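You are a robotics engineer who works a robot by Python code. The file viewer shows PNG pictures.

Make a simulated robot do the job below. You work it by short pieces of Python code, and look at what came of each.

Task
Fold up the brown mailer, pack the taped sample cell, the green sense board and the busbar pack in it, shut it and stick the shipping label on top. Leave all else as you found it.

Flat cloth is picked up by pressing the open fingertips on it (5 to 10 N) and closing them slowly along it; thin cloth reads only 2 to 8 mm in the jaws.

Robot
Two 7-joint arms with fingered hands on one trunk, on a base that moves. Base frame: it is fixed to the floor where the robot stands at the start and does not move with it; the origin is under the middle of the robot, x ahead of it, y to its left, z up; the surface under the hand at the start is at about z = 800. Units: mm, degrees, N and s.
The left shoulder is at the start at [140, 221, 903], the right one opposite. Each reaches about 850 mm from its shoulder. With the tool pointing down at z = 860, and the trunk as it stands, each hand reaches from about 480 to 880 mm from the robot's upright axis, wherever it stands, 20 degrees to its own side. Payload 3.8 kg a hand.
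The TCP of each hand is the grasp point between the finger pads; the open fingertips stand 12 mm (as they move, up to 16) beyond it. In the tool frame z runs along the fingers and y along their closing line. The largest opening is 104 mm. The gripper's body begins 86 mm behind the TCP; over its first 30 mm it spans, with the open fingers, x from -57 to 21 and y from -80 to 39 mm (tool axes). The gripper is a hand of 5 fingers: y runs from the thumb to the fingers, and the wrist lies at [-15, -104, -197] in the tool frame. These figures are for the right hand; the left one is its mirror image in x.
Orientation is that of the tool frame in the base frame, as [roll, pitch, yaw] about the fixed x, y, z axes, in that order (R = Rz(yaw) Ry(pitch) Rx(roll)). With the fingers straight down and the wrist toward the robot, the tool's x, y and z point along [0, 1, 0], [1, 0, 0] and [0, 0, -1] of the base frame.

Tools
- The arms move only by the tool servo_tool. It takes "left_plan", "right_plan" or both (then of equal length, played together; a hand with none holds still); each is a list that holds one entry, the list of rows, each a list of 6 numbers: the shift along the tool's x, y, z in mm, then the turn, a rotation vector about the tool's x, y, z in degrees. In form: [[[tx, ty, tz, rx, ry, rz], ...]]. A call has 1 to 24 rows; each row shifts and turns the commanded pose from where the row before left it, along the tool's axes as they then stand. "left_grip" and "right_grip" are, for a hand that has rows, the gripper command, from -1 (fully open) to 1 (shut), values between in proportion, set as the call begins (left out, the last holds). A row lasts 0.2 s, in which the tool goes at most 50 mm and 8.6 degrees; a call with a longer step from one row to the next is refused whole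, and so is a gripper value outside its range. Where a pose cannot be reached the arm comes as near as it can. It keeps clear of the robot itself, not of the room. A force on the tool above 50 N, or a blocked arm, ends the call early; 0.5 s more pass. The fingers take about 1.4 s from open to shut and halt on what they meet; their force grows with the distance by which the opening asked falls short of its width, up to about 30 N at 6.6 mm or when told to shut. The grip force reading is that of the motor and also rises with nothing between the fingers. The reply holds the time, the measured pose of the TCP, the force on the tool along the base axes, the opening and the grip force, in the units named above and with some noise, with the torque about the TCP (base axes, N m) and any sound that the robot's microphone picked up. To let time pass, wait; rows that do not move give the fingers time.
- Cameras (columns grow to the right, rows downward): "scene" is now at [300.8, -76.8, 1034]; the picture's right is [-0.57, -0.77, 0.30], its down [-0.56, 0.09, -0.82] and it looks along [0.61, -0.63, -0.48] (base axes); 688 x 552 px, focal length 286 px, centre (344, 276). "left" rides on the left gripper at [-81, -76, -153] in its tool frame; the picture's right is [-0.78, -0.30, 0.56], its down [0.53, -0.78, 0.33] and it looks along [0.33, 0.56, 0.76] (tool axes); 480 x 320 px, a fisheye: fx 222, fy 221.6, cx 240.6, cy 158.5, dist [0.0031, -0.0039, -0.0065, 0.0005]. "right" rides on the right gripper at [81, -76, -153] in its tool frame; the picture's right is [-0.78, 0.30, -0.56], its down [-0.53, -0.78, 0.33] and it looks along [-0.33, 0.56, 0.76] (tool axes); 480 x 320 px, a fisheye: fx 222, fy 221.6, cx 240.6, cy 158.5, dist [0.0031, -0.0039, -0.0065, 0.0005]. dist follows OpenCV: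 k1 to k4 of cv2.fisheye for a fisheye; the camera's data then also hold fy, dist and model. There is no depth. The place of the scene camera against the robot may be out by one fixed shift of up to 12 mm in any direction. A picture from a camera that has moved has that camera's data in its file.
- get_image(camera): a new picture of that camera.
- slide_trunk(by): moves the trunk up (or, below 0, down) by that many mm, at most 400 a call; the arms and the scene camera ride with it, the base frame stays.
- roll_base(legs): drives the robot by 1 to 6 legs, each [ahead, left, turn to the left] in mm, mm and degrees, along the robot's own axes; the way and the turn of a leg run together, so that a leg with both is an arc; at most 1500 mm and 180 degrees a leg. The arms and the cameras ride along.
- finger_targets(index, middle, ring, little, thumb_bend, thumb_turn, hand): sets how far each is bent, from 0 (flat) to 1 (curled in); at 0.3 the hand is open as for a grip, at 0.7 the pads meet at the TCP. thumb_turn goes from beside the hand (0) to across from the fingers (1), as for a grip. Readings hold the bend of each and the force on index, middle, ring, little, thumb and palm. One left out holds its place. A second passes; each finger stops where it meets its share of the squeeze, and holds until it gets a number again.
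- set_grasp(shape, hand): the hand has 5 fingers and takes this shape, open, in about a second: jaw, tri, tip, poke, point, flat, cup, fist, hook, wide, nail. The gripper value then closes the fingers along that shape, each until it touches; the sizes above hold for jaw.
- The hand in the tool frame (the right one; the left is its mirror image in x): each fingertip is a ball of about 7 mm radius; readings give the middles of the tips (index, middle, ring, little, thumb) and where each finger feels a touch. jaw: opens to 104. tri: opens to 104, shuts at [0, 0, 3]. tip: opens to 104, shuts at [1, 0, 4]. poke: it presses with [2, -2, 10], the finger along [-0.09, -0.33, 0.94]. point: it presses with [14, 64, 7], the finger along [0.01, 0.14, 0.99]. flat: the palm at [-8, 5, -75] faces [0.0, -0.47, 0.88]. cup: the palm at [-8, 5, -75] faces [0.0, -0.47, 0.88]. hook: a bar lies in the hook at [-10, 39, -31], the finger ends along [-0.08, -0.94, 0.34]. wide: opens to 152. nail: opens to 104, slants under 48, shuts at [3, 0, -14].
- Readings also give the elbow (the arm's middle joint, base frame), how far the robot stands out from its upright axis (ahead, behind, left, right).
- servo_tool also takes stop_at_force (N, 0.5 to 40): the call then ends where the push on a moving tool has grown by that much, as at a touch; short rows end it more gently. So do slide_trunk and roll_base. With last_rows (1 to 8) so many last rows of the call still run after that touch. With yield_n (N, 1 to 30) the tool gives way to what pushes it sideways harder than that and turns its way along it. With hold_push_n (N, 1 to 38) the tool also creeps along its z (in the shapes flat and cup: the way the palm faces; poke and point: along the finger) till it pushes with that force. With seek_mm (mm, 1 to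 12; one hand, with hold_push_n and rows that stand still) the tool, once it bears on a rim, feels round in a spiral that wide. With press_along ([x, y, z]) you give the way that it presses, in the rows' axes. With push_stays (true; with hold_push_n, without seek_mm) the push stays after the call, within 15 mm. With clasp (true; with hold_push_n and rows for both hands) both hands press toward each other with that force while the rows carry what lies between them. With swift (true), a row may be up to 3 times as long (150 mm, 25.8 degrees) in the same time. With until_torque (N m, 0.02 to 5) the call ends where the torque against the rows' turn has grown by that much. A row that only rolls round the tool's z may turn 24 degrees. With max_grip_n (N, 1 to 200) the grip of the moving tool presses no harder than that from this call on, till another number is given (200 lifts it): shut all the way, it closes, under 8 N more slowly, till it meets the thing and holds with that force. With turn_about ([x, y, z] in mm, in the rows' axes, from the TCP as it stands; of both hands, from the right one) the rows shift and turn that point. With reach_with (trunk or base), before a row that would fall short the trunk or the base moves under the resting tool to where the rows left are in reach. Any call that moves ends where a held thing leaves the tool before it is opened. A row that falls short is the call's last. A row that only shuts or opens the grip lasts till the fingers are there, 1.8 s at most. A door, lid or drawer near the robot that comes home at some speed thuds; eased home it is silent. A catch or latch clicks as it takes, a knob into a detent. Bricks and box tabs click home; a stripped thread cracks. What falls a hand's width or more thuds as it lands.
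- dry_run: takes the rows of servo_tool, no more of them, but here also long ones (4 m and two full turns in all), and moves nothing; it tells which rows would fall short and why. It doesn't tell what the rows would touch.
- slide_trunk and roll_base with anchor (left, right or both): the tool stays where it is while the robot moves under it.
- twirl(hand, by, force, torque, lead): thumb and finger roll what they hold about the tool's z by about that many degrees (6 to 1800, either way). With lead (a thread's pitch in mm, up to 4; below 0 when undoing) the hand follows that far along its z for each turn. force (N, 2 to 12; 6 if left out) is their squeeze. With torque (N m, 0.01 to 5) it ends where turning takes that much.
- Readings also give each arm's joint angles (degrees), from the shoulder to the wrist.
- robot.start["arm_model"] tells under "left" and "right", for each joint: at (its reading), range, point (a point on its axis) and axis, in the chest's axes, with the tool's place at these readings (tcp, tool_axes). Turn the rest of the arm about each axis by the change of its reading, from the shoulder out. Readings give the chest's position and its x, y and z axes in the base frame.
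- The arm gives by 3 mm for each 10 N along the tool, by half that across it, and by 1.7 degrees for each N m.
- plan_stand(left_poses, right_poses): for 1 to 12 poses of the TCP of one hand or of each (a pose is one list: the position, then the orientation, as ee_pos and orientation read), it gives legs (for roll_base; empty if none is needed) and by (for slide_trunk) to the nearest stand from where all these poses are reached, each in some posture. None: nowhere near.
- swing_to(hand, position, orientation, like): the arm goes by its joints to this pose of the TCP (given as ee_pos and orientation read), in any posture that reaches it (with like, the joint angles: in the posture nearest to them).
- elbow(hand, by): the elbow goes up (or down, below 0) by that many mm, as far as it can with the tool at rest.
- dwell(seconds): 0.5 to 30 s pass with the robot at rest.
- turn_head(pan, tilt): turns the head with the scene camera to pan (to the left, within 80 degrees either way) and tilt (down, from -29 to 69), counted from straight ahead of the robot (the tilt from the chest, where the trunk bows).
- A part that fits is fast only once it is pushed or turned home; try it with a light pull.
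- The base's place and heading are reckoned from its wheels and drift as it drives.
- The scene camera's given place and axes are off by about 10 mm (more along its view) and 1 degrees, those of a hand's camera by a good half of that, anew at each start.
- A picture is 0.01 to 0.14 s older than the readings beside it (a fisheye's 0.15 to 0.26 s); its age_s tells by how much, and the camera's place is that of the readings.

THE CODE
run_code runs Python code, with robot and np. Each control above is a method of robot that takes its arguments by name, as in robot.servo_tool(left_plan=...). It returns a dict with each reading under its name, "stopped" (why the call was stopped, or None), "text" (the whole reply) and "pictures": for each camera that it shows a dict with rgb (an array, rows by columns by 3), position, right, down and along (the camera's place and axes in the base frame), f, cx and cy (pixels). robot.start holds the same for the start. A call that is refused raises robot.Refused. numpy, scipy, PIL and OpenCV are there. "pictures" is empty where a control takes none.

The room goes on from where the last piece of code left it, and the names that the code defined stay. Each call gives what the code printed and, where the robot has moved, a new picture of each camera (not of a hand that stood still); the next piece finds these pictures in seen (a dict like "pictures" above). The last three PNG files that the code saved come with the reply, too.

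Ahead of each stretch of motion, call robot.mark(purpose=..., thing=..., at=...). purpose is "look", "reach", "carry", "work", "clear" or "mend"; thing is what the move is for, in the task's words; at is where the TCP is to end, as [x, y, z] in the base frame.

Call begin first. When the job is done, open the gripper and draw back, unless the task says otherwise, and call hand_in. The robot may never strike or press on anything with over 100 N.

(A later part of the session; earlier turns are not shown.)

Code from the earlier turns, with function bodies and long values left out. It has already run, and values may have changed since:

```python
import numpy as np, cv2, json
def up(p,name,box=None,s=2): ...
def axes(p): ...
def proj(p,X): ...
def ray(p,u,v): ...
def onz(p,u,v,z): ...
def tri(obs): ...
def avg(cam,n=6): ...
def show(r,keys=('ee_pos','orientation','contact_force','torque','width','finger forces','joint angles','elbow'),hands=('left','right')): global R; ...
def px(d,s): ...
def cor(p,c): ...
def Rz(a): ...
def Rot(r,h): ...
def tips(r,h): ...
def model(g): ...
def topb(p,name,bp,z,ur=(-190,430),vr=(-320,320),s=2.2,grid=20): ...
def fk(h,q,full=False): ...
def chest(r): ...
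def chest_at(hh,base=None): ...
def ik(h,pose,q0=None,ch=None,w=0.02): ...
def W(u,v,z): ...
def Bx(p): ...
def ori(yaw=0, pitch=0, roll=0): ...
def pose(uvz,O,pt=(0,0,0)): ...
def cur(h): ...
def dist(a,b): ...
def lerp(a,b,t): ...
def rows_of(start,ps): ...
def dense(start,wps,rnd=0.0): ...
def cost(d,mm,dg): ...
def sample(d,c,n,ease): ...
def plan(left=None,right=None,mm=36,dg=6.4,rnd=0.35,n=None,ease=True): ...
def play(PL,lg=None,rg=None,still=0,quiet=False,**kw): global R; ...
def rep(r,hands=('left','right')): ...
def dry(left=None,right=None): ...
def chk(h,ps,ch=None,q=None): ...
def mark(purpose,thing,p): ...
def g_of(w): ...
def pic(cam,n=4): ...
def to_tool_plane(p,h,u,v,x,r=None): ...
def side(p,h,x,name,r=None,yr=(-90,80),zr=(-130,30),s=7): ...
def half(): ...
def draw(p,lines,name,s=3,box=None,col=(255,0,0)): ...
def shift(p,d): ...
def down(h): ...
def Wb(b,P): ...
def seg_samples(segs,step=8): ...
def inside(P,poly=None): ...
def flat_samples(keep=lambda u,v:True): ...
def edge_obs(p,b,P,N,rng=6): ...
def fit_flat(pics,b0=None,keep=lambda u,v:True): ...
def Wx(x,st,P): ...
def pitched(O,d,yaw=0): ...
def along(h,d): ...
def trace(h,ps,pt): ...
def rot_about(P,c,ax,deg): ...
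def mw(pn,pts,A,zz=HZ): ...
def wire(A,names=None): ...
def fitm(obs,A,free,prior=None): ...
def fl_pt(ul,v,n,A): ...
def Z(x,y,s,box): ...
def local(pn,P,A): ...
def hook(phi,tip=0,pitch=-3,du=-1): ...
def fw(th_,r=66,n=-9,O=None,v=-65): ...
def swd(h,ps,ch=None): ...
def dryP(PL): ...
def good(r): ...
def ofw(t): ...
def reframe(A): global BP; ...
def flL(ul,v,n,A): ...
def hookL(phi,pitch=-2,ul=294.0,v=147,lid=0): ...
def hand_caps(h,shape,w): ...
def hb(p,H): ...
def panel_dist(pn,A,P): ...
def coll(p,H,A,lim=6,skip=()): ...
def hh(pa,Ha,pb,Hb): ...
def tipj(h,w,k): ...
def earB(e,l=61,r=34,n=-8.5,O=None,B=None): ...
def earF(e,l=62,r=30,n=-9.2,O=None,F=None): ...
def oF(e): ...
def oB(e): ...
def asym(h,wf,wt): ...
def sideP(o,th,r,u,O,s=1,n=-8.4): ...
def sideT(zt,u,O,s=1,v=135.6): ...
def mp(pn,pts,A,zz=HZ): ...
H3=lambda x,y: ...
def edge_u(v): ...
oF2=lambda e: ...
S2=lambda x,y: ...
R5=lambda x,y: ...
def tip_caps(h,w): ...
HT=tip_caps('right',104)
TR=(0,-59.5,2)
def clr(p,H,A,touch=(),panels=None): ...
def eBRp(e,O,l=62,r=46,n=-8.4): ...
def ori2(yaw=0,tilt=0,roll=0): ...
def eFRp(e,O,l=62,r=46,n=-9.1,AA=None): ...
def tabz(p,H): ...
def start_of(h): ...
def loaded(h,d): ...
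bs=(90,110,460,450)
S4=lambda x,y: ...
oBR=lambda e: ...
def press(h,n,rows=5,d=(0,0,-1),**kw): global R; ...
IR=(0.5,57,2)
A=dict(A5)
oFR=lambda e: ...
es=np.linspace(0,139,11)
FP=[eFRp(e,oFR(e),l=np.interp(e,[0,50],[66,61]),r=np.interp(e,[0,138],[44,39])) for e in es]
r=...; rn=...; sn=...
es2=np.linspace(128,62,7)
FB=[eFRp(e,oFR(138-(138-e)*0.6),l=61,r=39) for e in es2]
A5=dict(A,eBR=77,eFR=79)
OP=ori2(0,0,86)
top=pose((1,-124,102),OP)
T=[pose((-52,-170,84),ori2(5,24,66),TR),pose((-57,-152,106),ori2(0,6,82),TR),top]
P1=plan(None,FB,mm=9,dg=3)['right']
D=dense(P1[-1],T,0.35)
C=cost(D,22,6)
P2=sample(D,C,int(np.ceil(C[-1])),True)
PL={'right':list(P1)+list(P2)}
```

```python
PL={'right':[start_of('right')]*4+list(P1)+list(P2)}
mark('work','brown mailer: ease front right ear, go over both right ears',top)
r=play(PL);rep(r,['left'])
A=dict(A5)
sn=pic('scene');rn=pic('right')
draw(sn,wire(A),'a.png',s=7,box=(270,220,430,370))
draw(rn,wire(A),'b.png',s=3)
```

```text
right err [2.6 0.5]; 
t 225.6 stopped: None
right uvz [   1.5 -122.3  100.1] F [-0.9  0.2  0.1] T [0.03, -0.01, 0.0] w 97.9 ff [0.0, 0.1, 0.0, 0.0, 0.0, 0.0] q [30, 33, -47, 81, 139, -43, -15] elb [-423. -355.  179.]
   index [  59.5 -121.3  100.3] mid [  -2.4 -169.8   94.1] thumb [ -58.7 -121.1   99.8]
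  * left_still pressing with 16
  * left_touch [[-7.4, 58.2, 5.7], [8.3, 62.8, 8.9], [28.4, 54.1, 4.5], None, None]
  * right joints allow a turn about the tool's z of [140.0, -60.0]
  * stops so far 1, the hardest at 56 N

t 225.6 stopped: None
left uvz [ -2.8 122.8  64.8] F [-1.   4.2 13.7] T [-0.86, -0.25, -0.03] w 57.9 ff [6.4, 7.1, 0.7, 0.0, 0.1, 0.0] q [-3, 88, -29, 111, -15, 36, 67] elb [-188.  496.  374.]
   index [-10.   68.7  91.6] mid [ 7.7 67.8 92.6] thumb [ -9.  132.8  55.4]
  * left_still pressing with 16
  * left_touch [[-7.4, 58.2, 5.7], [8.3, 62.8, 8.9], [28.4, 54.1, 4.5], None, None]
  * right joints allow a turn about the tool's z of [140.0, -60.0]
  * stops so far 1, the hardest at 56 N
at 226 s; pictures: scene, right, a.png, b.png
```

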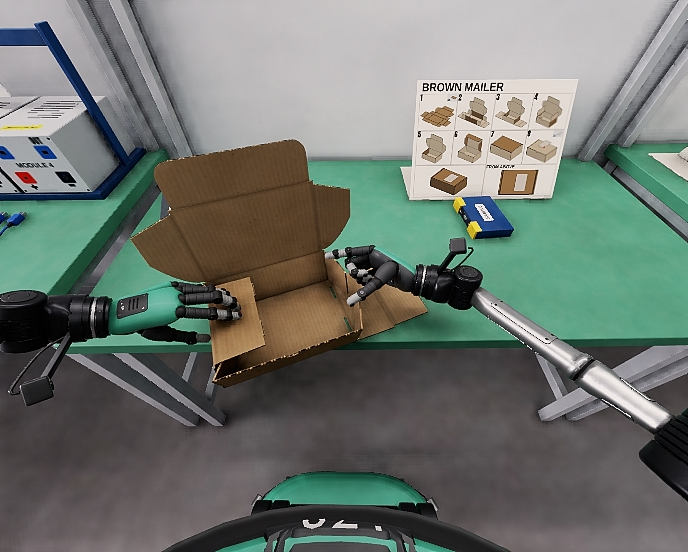

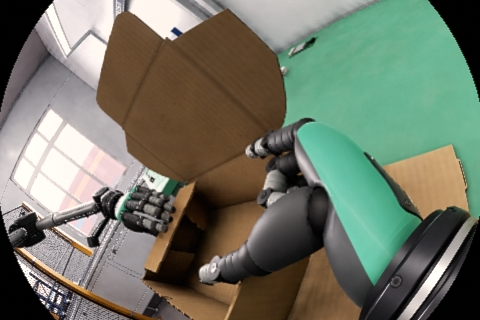

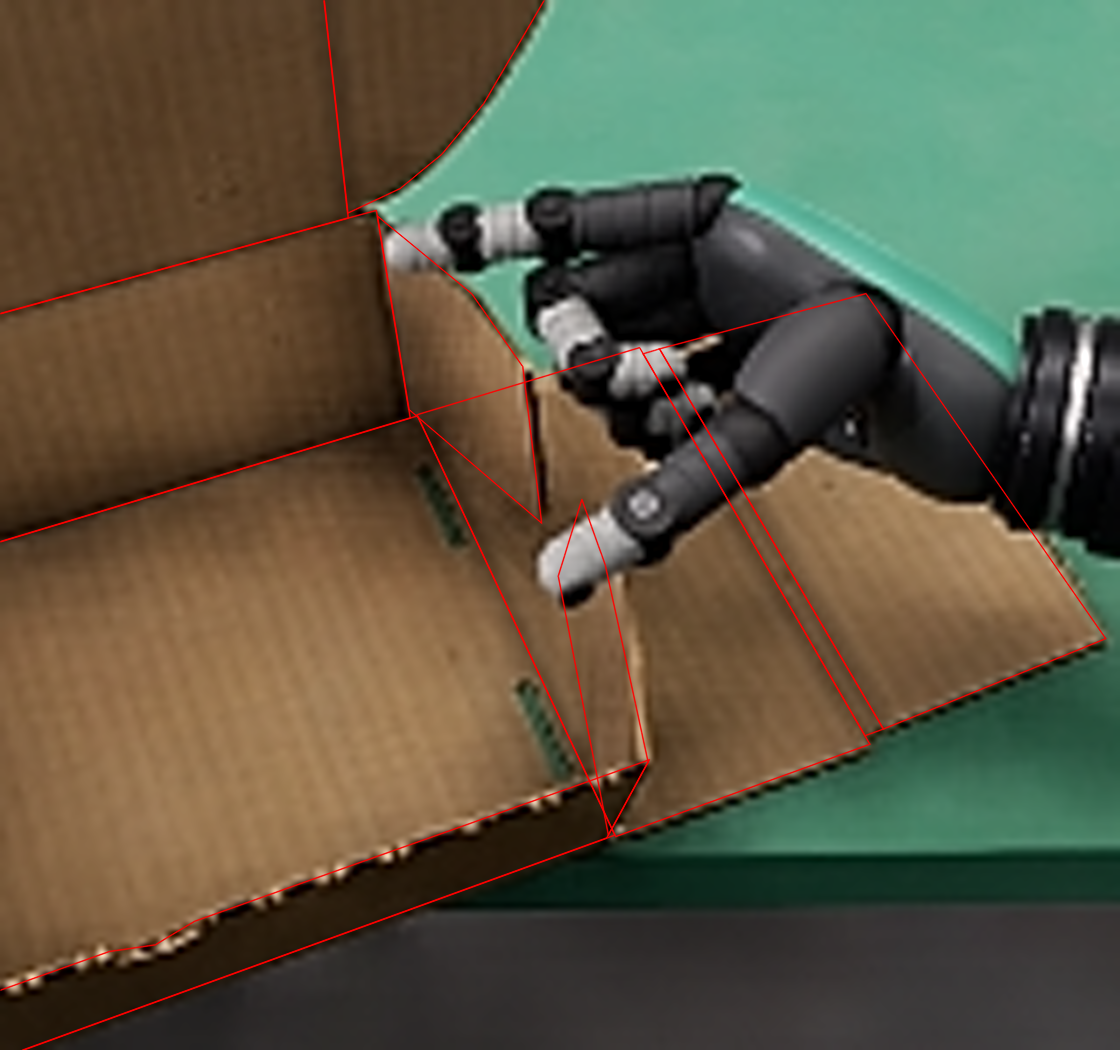

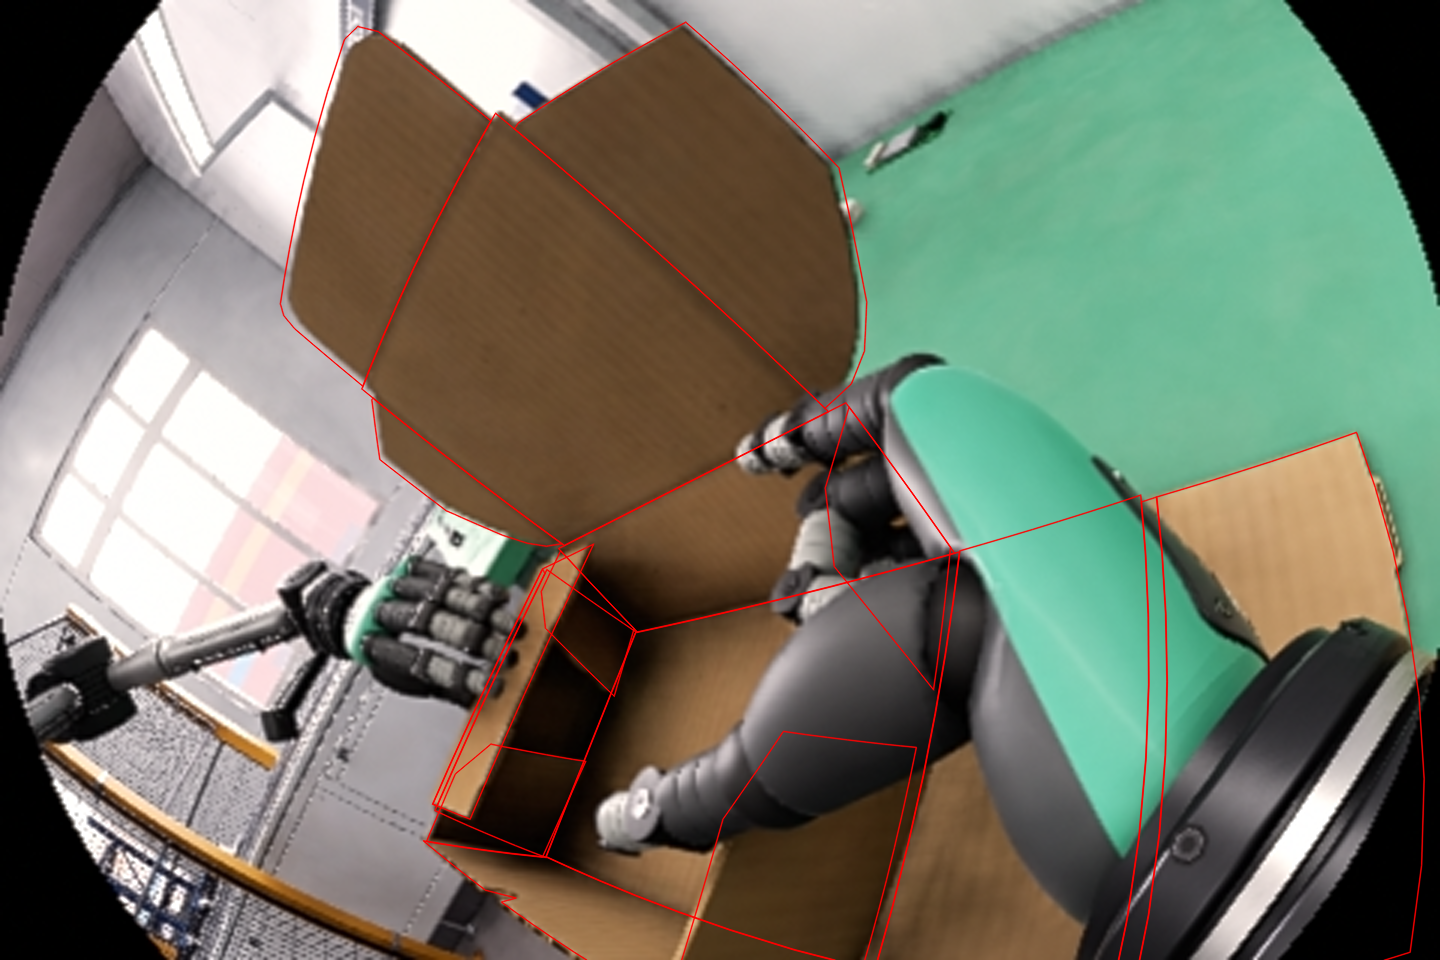

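```python
A.update(eFR=77,eBR=76)
mark('work','brown mailer: hold the right ears down',pose((1,-122,90),OP))
r=press('right',8,rows=3);rep(r,['left'])
print(r['right_fingertips'],r['right_touch'])
sn=pic('scene');rn=pic('right')
draw(sn,wire(A),'a.png',s=7,box=(270,220,430,370))
draw(rn,wire(A),'b.png',s=3)
```

```text
t 227.5 stopped: None
right uvz [   0.9 -123.6   91. ] F [-0.2 -0.9  0.5] T [0.01, 0.02, -0.01] w 97.9 ff [0.0, 0.1, 0.0, 0.0, 0.1, 0.1] q [30, 32, -47, 80, 139, -44, -16] elb [-419. -351.  179.]
   index [  58.9 -122.7   91.2] mid [  -3.1 -171.1   85.1] thumb [ -59.3 -122.3   90.7]
  * left_mean force [-2.49, 3.37, 14.28]
  * left_still pressing with 16
  * left_touch [[-5.5, 56.8, 5.9], [9.6, 62.5, 9.6], [27.6, 53.9, 4.4], None, None]
  * right_mean force [-0.4, 0.28, 0.16]
  * right_still pressing with 8
  * right joints allow a turn about the tool's z of [140.0, -60.0]
  * stops so far 1, the hardest at 56 N

t 227.5 stopped: None
left uvz [ -2.9 122.6  64.9] F [-1.6  3.  15.2] T [-0.86, -0.22, -0.11] w 57.5 ff [9.0, 5.0, 0.7, 0.1, 0.0, 0.1] q [-3, 88, -29, 111, -15, 36, 67] elb [-188.  496.  374.]
   index [-9.6 70.4 91.2] mid [ 7.5 67.7 92.7] thumb [ -9.2 132.6  55.5]
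  * left_mean force [-2.49, 3.37, 14.28]
  * left_still pressing with 16
  * left_touch [[-5.5, 56.8, 5.9], [9.6, 62.5, 9.6], [27.6, 53.9, 4.4], None, None]
  * right_mean force [-0.4, 0.28, 0.16]
  * right_still pressing with 8
  * right joints allow a turn about the tool's z of [140.0, -60.0]
  * stops so far 1, the hardest at 56 N
Traceback (most recent call last):
  File "code89", line 4, in <module>
    print(r['right_fingertips'],r['right_touch'])
                                ~^^^^^^^^^^^^^^^
KeyError: 'right_touch'
at 228 s; pictures: scene, right
```

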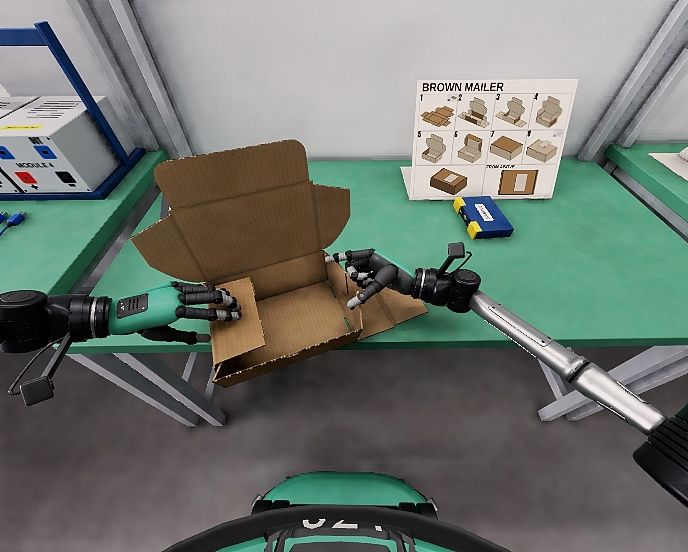

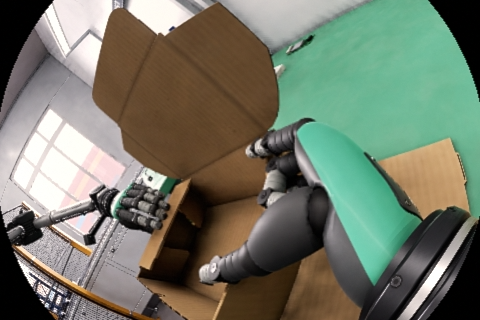

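```python
r=robot.dwell(seconds=0.5);R=r;rep(r,['right','left']);print(r['right_fingertips'])
sn=pic('scene');rn=pic('right')
draw(sn,wire(A),'a.png',s=7,box=(270,220,430,370))
draw(rn,wire(A),'b.png',s=3)
```

```text
t 228.6 stopped: None
right uvz [   1.4 -122.7   86.1] F [-0.3 -1.   7.1] T [-0.13, 0.14, -0.03] w 98.5 ff [2.0, 0.1, 0.0, 0.0, 4.9, 0.0] q [30, 32, -47, 78, 139, -45, -17] elb [-415. -346.  173.]
   index [  58.7 -121.2   86.8] mid [  -2.5 -170.2   80.1] thumb [ -58.9 -119.8   88.2]
left uvz [ -3.2 122.5  65.2] F [-1.3  3.  14.1] T [-0.8, -0.19, -0.07] w 56.7 ff [9.4, 4.7, 0.5, 0.0, 0.1, 0.0] q [-3, 88, -29, 111, -15, 36, 67] elb [-183.  492.  375.]
   index [-9.3 69.  90.8] mid [ 7.4 67.5 92.8] thumb [ -9.4 132.5  55.9]
  * left_mean force [-2.25, 2.34, 14.51]
  * left_still pressing with 16
  * left_touch [[-7.0, 57.2, 6.2], [9.3, 60.7, 9.0], [27.6, 53.9, 5.3], None, None]
  * right_mean force [0.09, -0.54, 4.52]
  * right_still pressing with 8
  * right_touch [[-3.2, 52.4, -13.4], None, None, None, [-3.7, -54.4, -17.1]]
  * stops so far 1, the hardest at 56 N
[[0.5, 57.3, 1.7], [-9.0, -3.8, -47.0], [-24.6, -7.3, -55.8], [-35.8, -7.9, -62.7], [2.6, -60.3, 2.6]]
at 229 s; pictures: scene, right, a.png, b.png
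```

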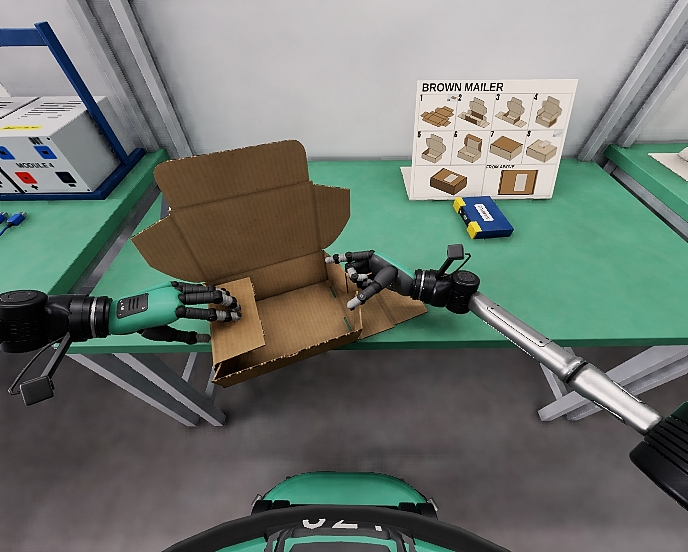

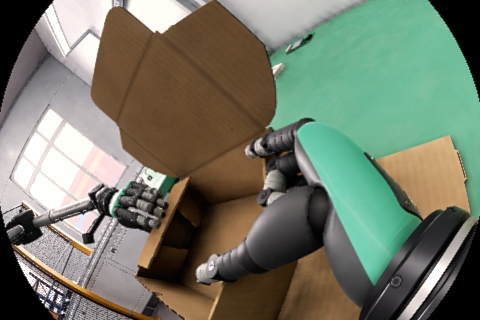

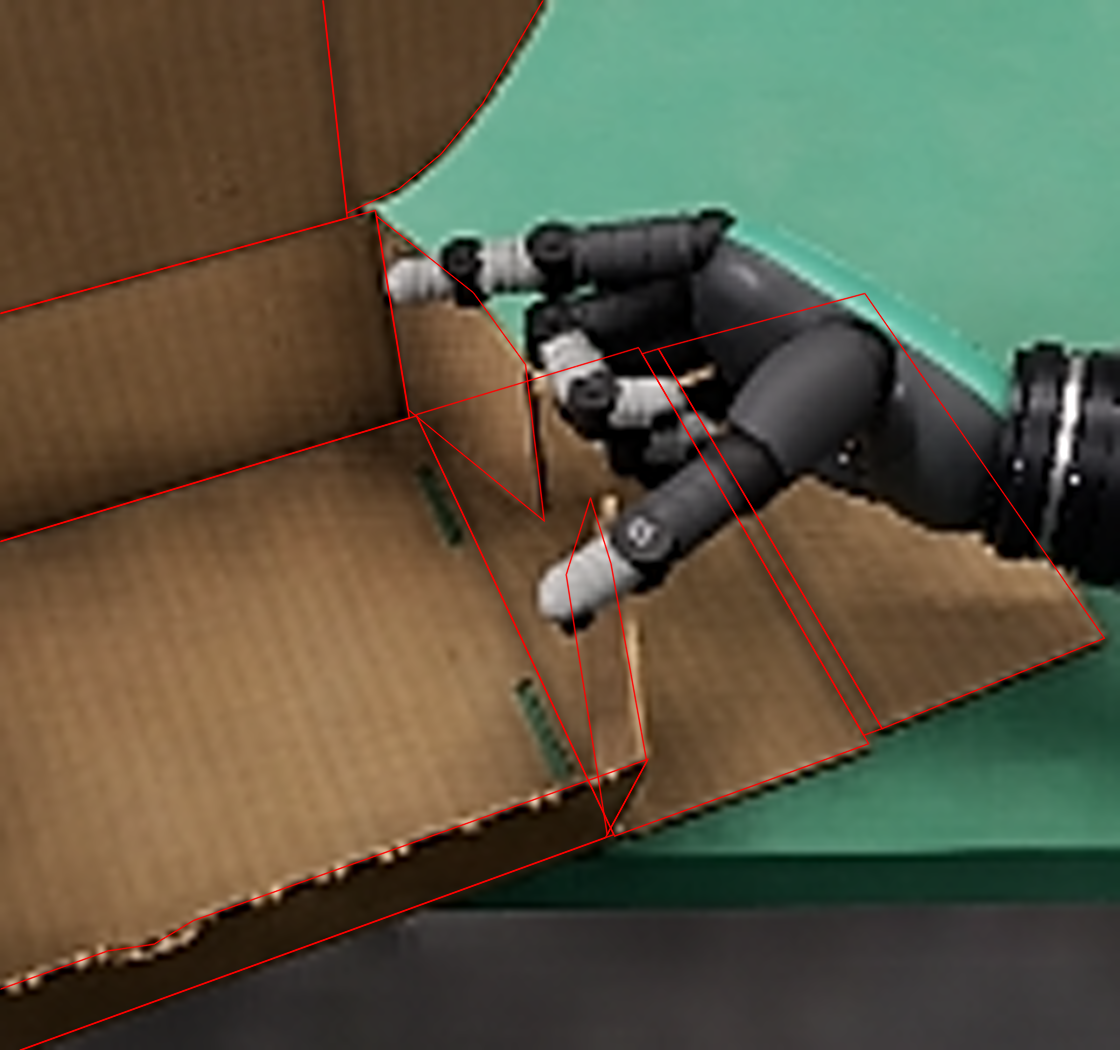

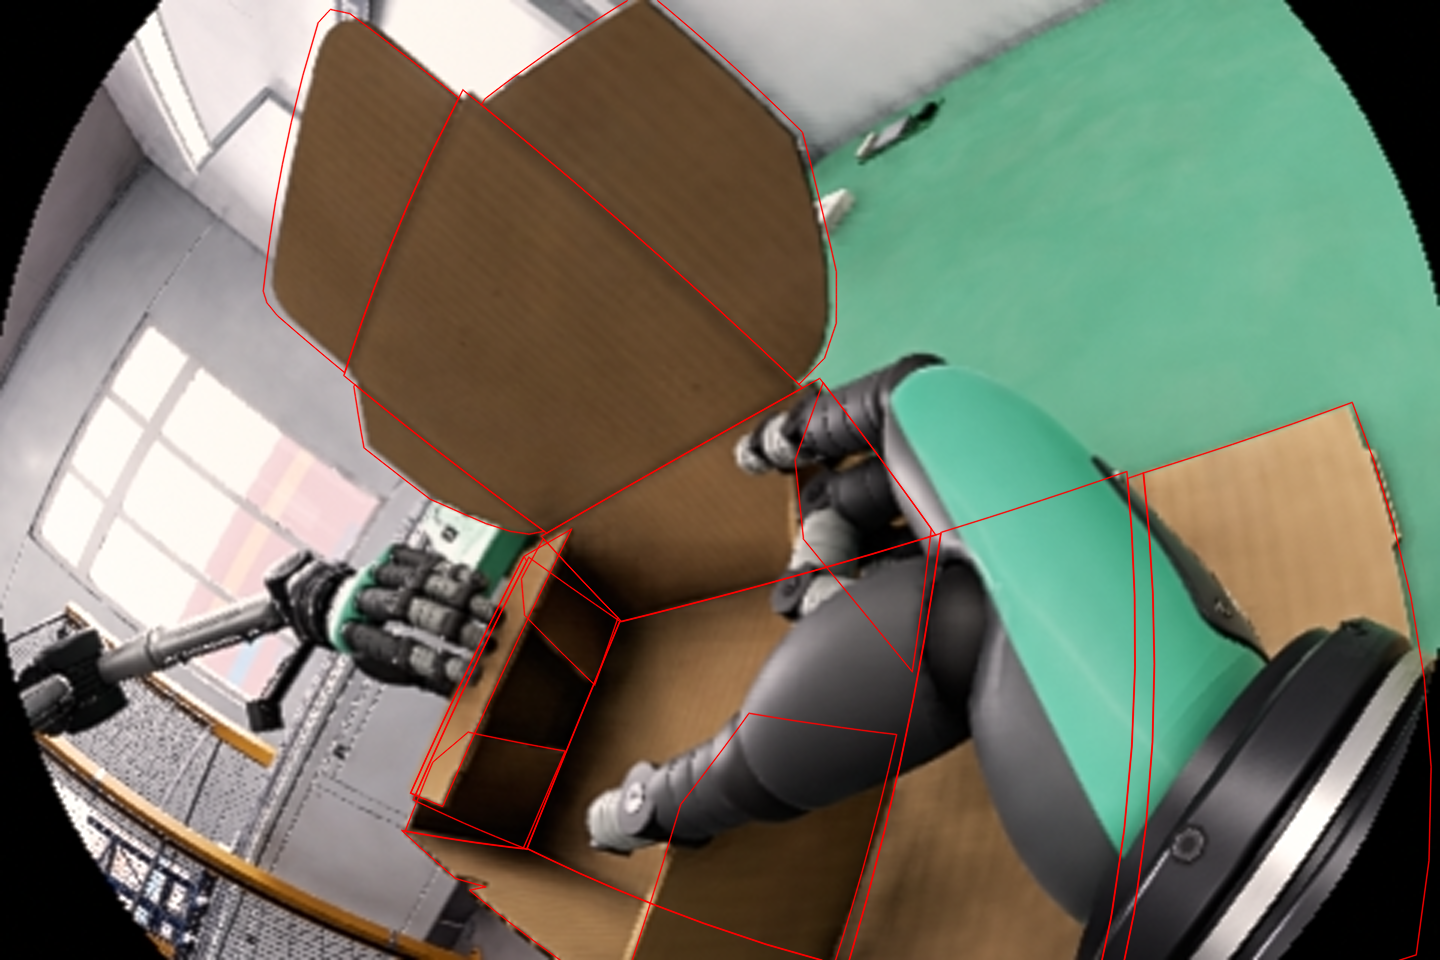

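```python
loaded('left',(0.3,-0.7,-4.5))
tg=sideT(69,-8,ori(-90,42),v=136.6)
PL=plan([tg],None,mm=8,dg=3.5)
mark('mend','brown mailer: ease the left inner wall off the ears',tg)
r=play(PL);rep(r,['right'])
if not r['stopped']:
    mark('work','brown mailer: press the right ears down to square the walls',pose((1,-122,79),OP))
    r=press('right',14,rows=5,right_grip=g_of(84));rep(r,['left']);print(r['right_fingertips'])
sn=pic('scene');rn=pic('right');ln=pic('left')
A2=dict(A,F=90,B=90,oL=90,aL=30,iL=30,eFL=90,eBL=90)
draw(sn,wire(A2),'a.png',s=4,box=bs)
draw(rn,wire(A2),'b.png',s=3)
draw(ln,wire(A2),'c.png',s=3)
```

```text
left err [2.5 1.6]; 
t 230.8 stopped: None
left uvz [ -4.5 129.4  78.9] F [1.1 1.4 0.5] T [-0.07, -0.03, 0.02] w 52.5 ff [0.2, 0.8, 0.0, 0.1, 0.0, 0.0] q [-8, 88, -29, 107, 5, 47, 48] elb [-186.  494.  375.]
   index [-10.1  84.9 110. ] mid [  7.4  84.3 112.8] thumb [-11.  137.3  67.8]
  * left_touch [None, [8.6, 58.0, 12.6], None, None, None]
  * right_still pressing with 8
  * right_touch [[-3.3, 51.3, -12.9], None, None, None, [-4.1, -53.0, -17.9]]
  * left joints allow a turn about the tool's z of [240.0, -100.0]
  * stops so far 1, the hardest at 56 N

t 230.8 stopped: None
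right uvz [   2.2 -122.9   84.7] F [-1.2 -1.1  9.2] T [-0.14, -0.13, -0.01] w 99.0 ff [5.4, 0.1, 0.0, 0.0, 3.2, 0.1] q [30, 31, -46, 78, 139, -45, -18] elb [-418. -345.  173.]
   index [  60.6 -121.7   86.1] mid [  -1.6 -170.4   78.6] thumb [ -56.9 -121.    86.4]
  * left_touch [None, [8.6, 58.0, 12.6], None, None, None]
  * right_still pressing with 8
  * right_touch [[-3.3, 51.3, -12.9], None, None, None, [-4.1, -53.0, -17.9]]
  * left joints allow a turn about the tool's z of [240.0, -100.0]
  * stops so far 1, the hardest at 56 N

t 233.5 stopped: None
right uvz [   3.1 -124.8   78.2] F [ 2.2 -2.  15.4] T [-0.2, 0.15, 0.1] w 81.1 ff [5.4, 1.1, 0.0, 0.0, 10.4, 0.0] q [30, 30, -46, 76, 139, -46, -18] elb [-415. -342.  174.]
   index [  48.1 -120.1   80.8] mid [  -1.1 -175.3   72.5] thumb [ -38.4 -120.5   87.2]
  * left_mean force [0.23, 0.31, 1.05]
  * left_touch [[-6.3, 53.1, 10.3], [9.0, 58.3, 11.7], None, None, None]
  * right_mean force [3.38, -1.08, 14.91]
  * right_still pressing with 14
  * right_touch [[-2.1, 47.7, -11.4], [-13.1, 7.6, -25.0], None, None, [2.5, -45.3, -10.4]]
  * right joints allow a turn about the tool's z of [140.0, -50.0]
  * stops so far 1, the hardest at 56 N

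t 233.5 stopped: None
left uvz [ -6.6 130.3  78.4] F [-0.   0.4  0.9] T [-0.06, 0.02, 0.01] w 52.7 ff [0.3, 0.8, 0.0, 0.1, 0.0, 0.1] q [-8, 88, -29, 107, 5, 47, 48] elb [-186.  494.  375.]
   index [-11.4  85.7 110.5] mid [  5.4  85.2 112.3] thumb [-13.1 138.2  67.3]
  * left_mean force [0.23, 0.31, 1.05]
  * left_touch [[-6.3, 53.1, 10.3], [9.0, 58.3, 11.7], None, None, None]
  * right_mean force [3.38, -1.08, 14.91]
  * right_still pressing with 14
  * right_touch [[-2.1, 47.7, -11.4], [-13.1, 7.6, -25.0], None, None, [2.5, -45.3, -10.4]]
  * right joints allow a turn about the tool's z of [140.0, -50.0]
  * stops so far 1, the hardest at 56 N
[[2.6, 45.0, 4.6], [-9.0, -4.1, -50.1], [-24.6, -7.1, -57.3], [-36.6, -8.5, -63.6], [9.5, -41.5, 3.5]]
at 234 s; pictures: scene, right, left, a.png, b.png, c.png
```

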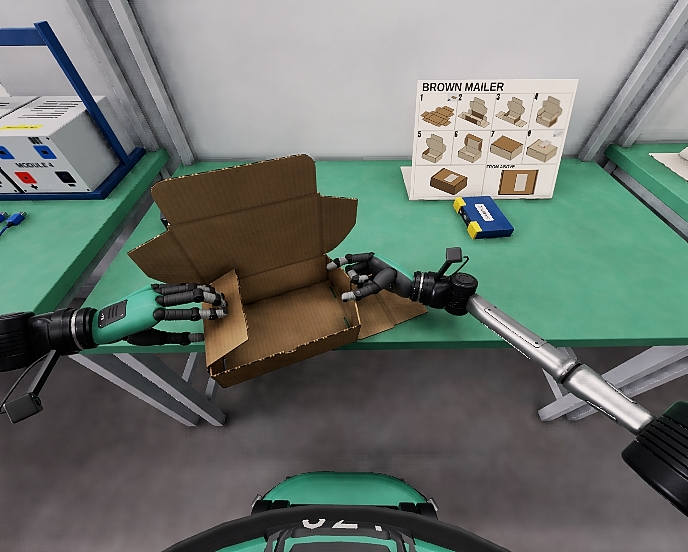

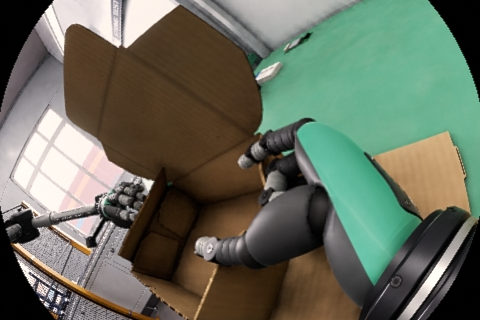

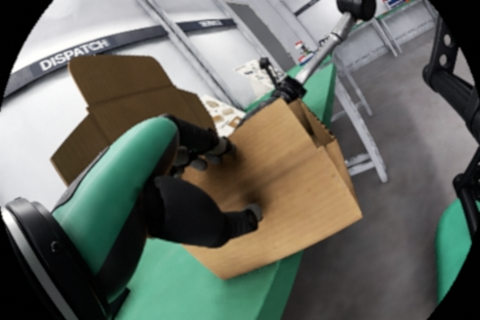

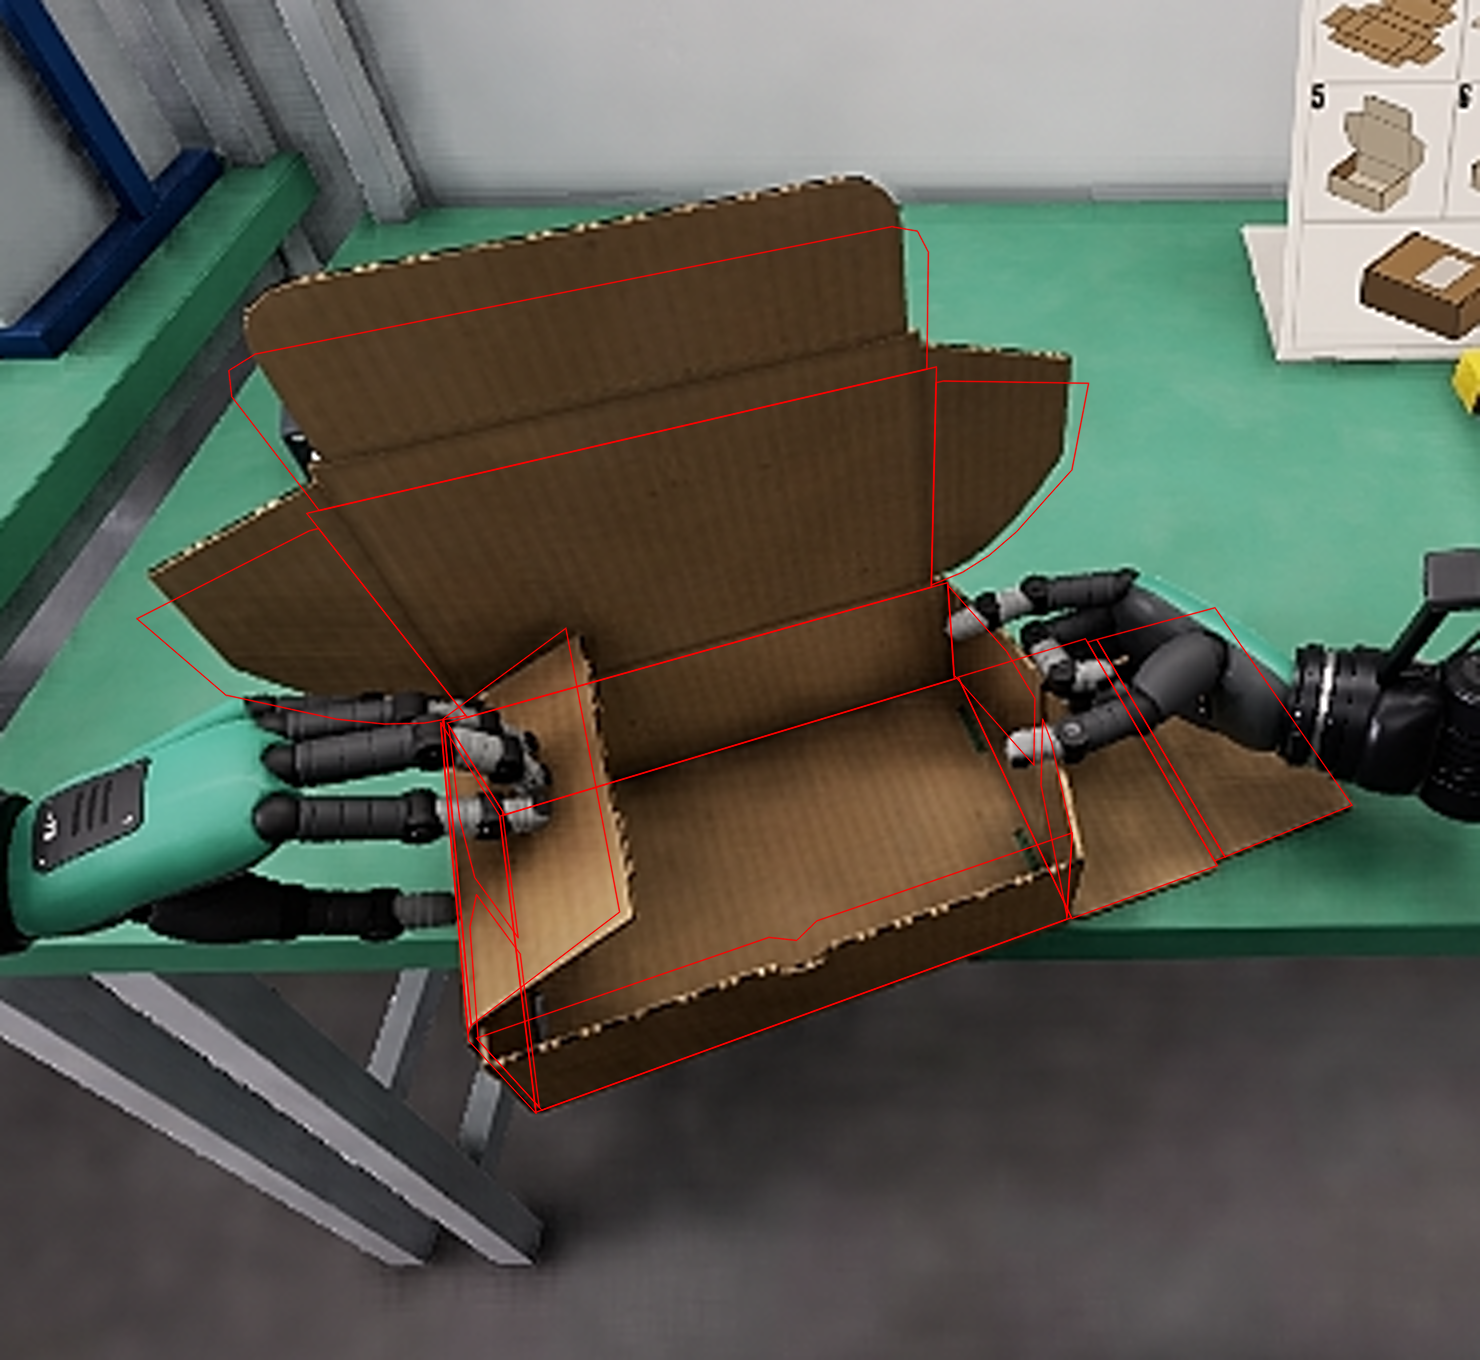

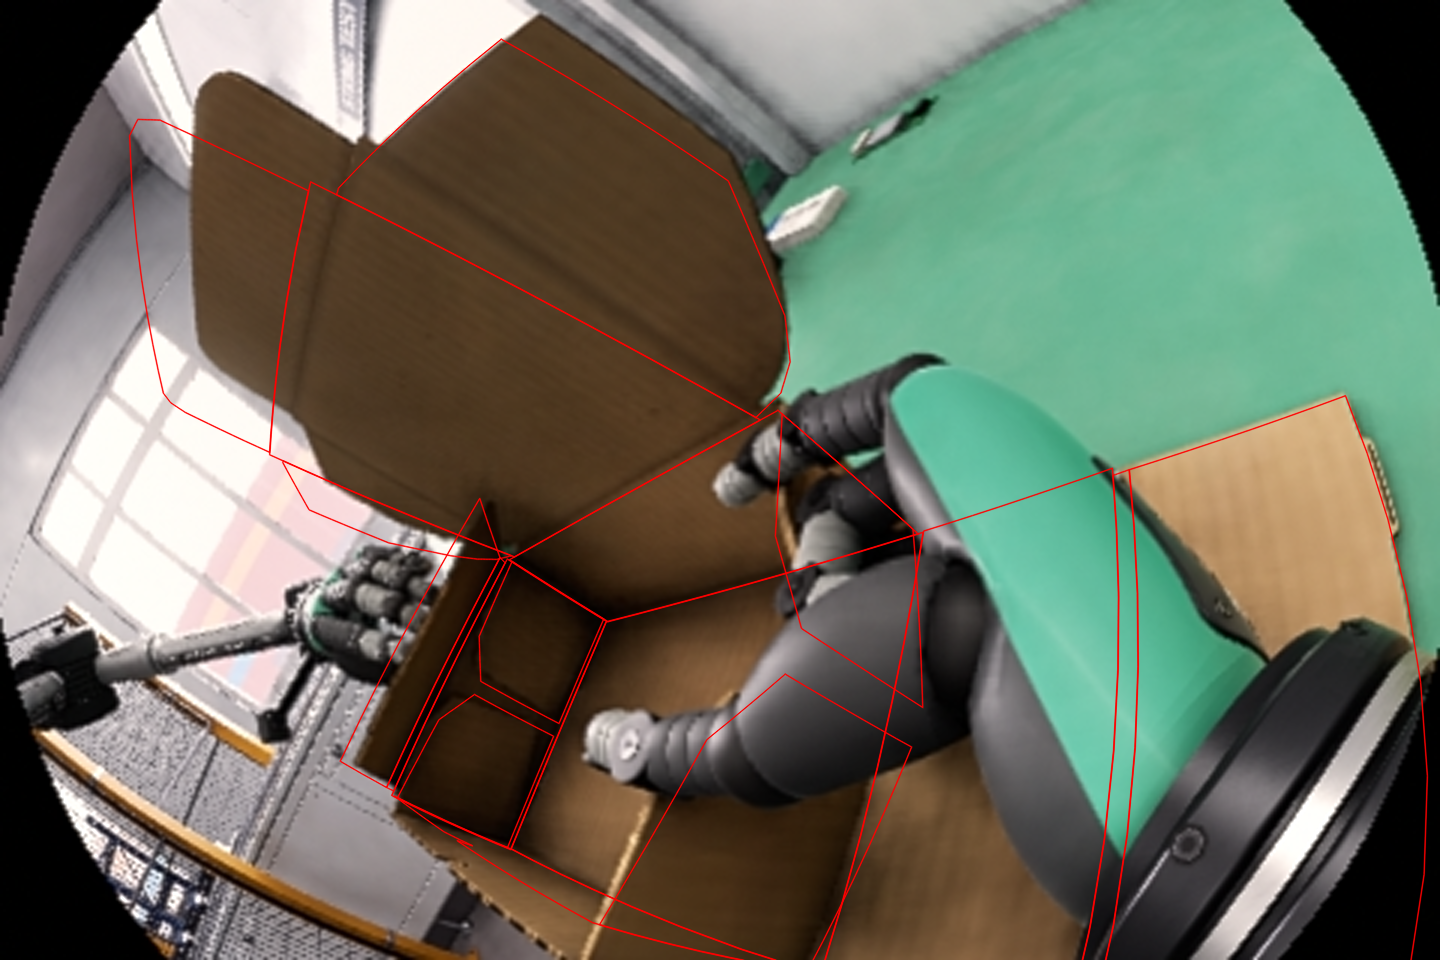

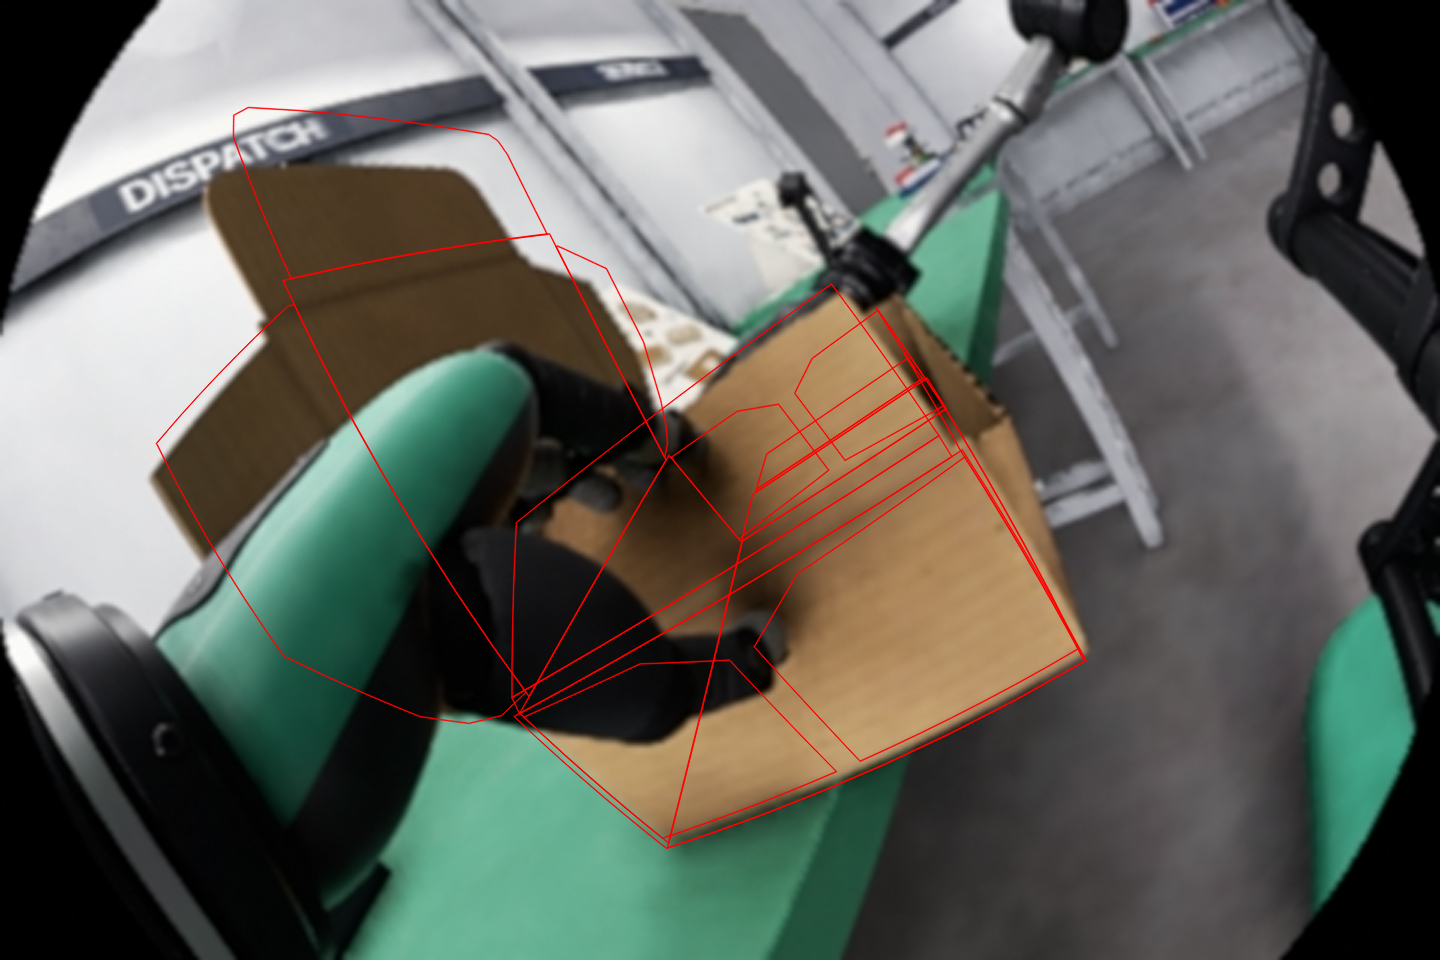

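```python
r=press('right',16,rows=4,right_grip=g_of(66));rep(r,['left']);print(r['right_fingertips'])
sn=pic('scene');rn=pic('right');ln=pic('left')
draw(sn,wire(A2),'a.png',s=4,box=bs)
draw(rn,wire(A2),'b.png',s=3)
draw(ln,wire(A2),'c.png',s=3)
```

```text
t 235.1 stopped: None
right uvz [   1.4 -125.2   70.6] F [-4.6 -3.1 16. ] T [-0.19, -0.37, -0.13] w 70.3 ff [15.2, 0.0, 0.1, 0.0, 4.3, 0.0] q [29, 30, -46, 75, 139, -47, -20] elb [-418. -342.  172.]
   index [   6.8 -127.7   74.1] mid [  -0.3 -183.7   65.3] thumb [  -8.6 -126.6   76. ]
  * left_mean force [0.05, 0.71, 0.91]
  * right_mean force [-2.05, -2.04, 10.56]
  * right_still pressing with 16
  * right_touch [[-1.5, 24.8, -16.0], None, None, None, [-3.3, -22.6, -12.2]]
  * right joints allow a turn about the tool's z of [130.0, -50.0]
  * stops so far 1, the hardest at 56 N

t 235.1 stopped: None
left uvz [ -6.3 128.4  78. ] F [0.6 0.1 0.2] T [-0.05, -0.02, 0.03] w 52.7 ff [0.2, 0.3, 0.0, 0.0, 0.0, 0.0] q [-8, 88, -29, 107, 5, 47, 48] elb [-186.  494.  375.]
   index [-11.1  83.6 110. ] mid [  5.7  83.2 111.8] thumb [-12.8 136.3  66.9]
  * left_mean force [0.05, 0.71, 0.91]
  * right_mean force [-2.05, -2.04, 10.56]
  * right_still pressing with 16
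  * right_touch [[-1.5, 24.8, -16.0], None, None, None, [-3.3, -22.6, -12.2]]
  * right joints allow a turn about the tool's z of [130.0, -50.0]
  * stops so far 1, the hardest at 56 N
[[3.2, 5.5, -2.7], [-9.2, -1.5, -58.0], [-25.1, -5.8, -64.7], [-37.4, -6.2, -69.8], [5.5, -9.9, -1.8]]
at 235 s; pictures: scene, right, a.png, b.png, c.png
```

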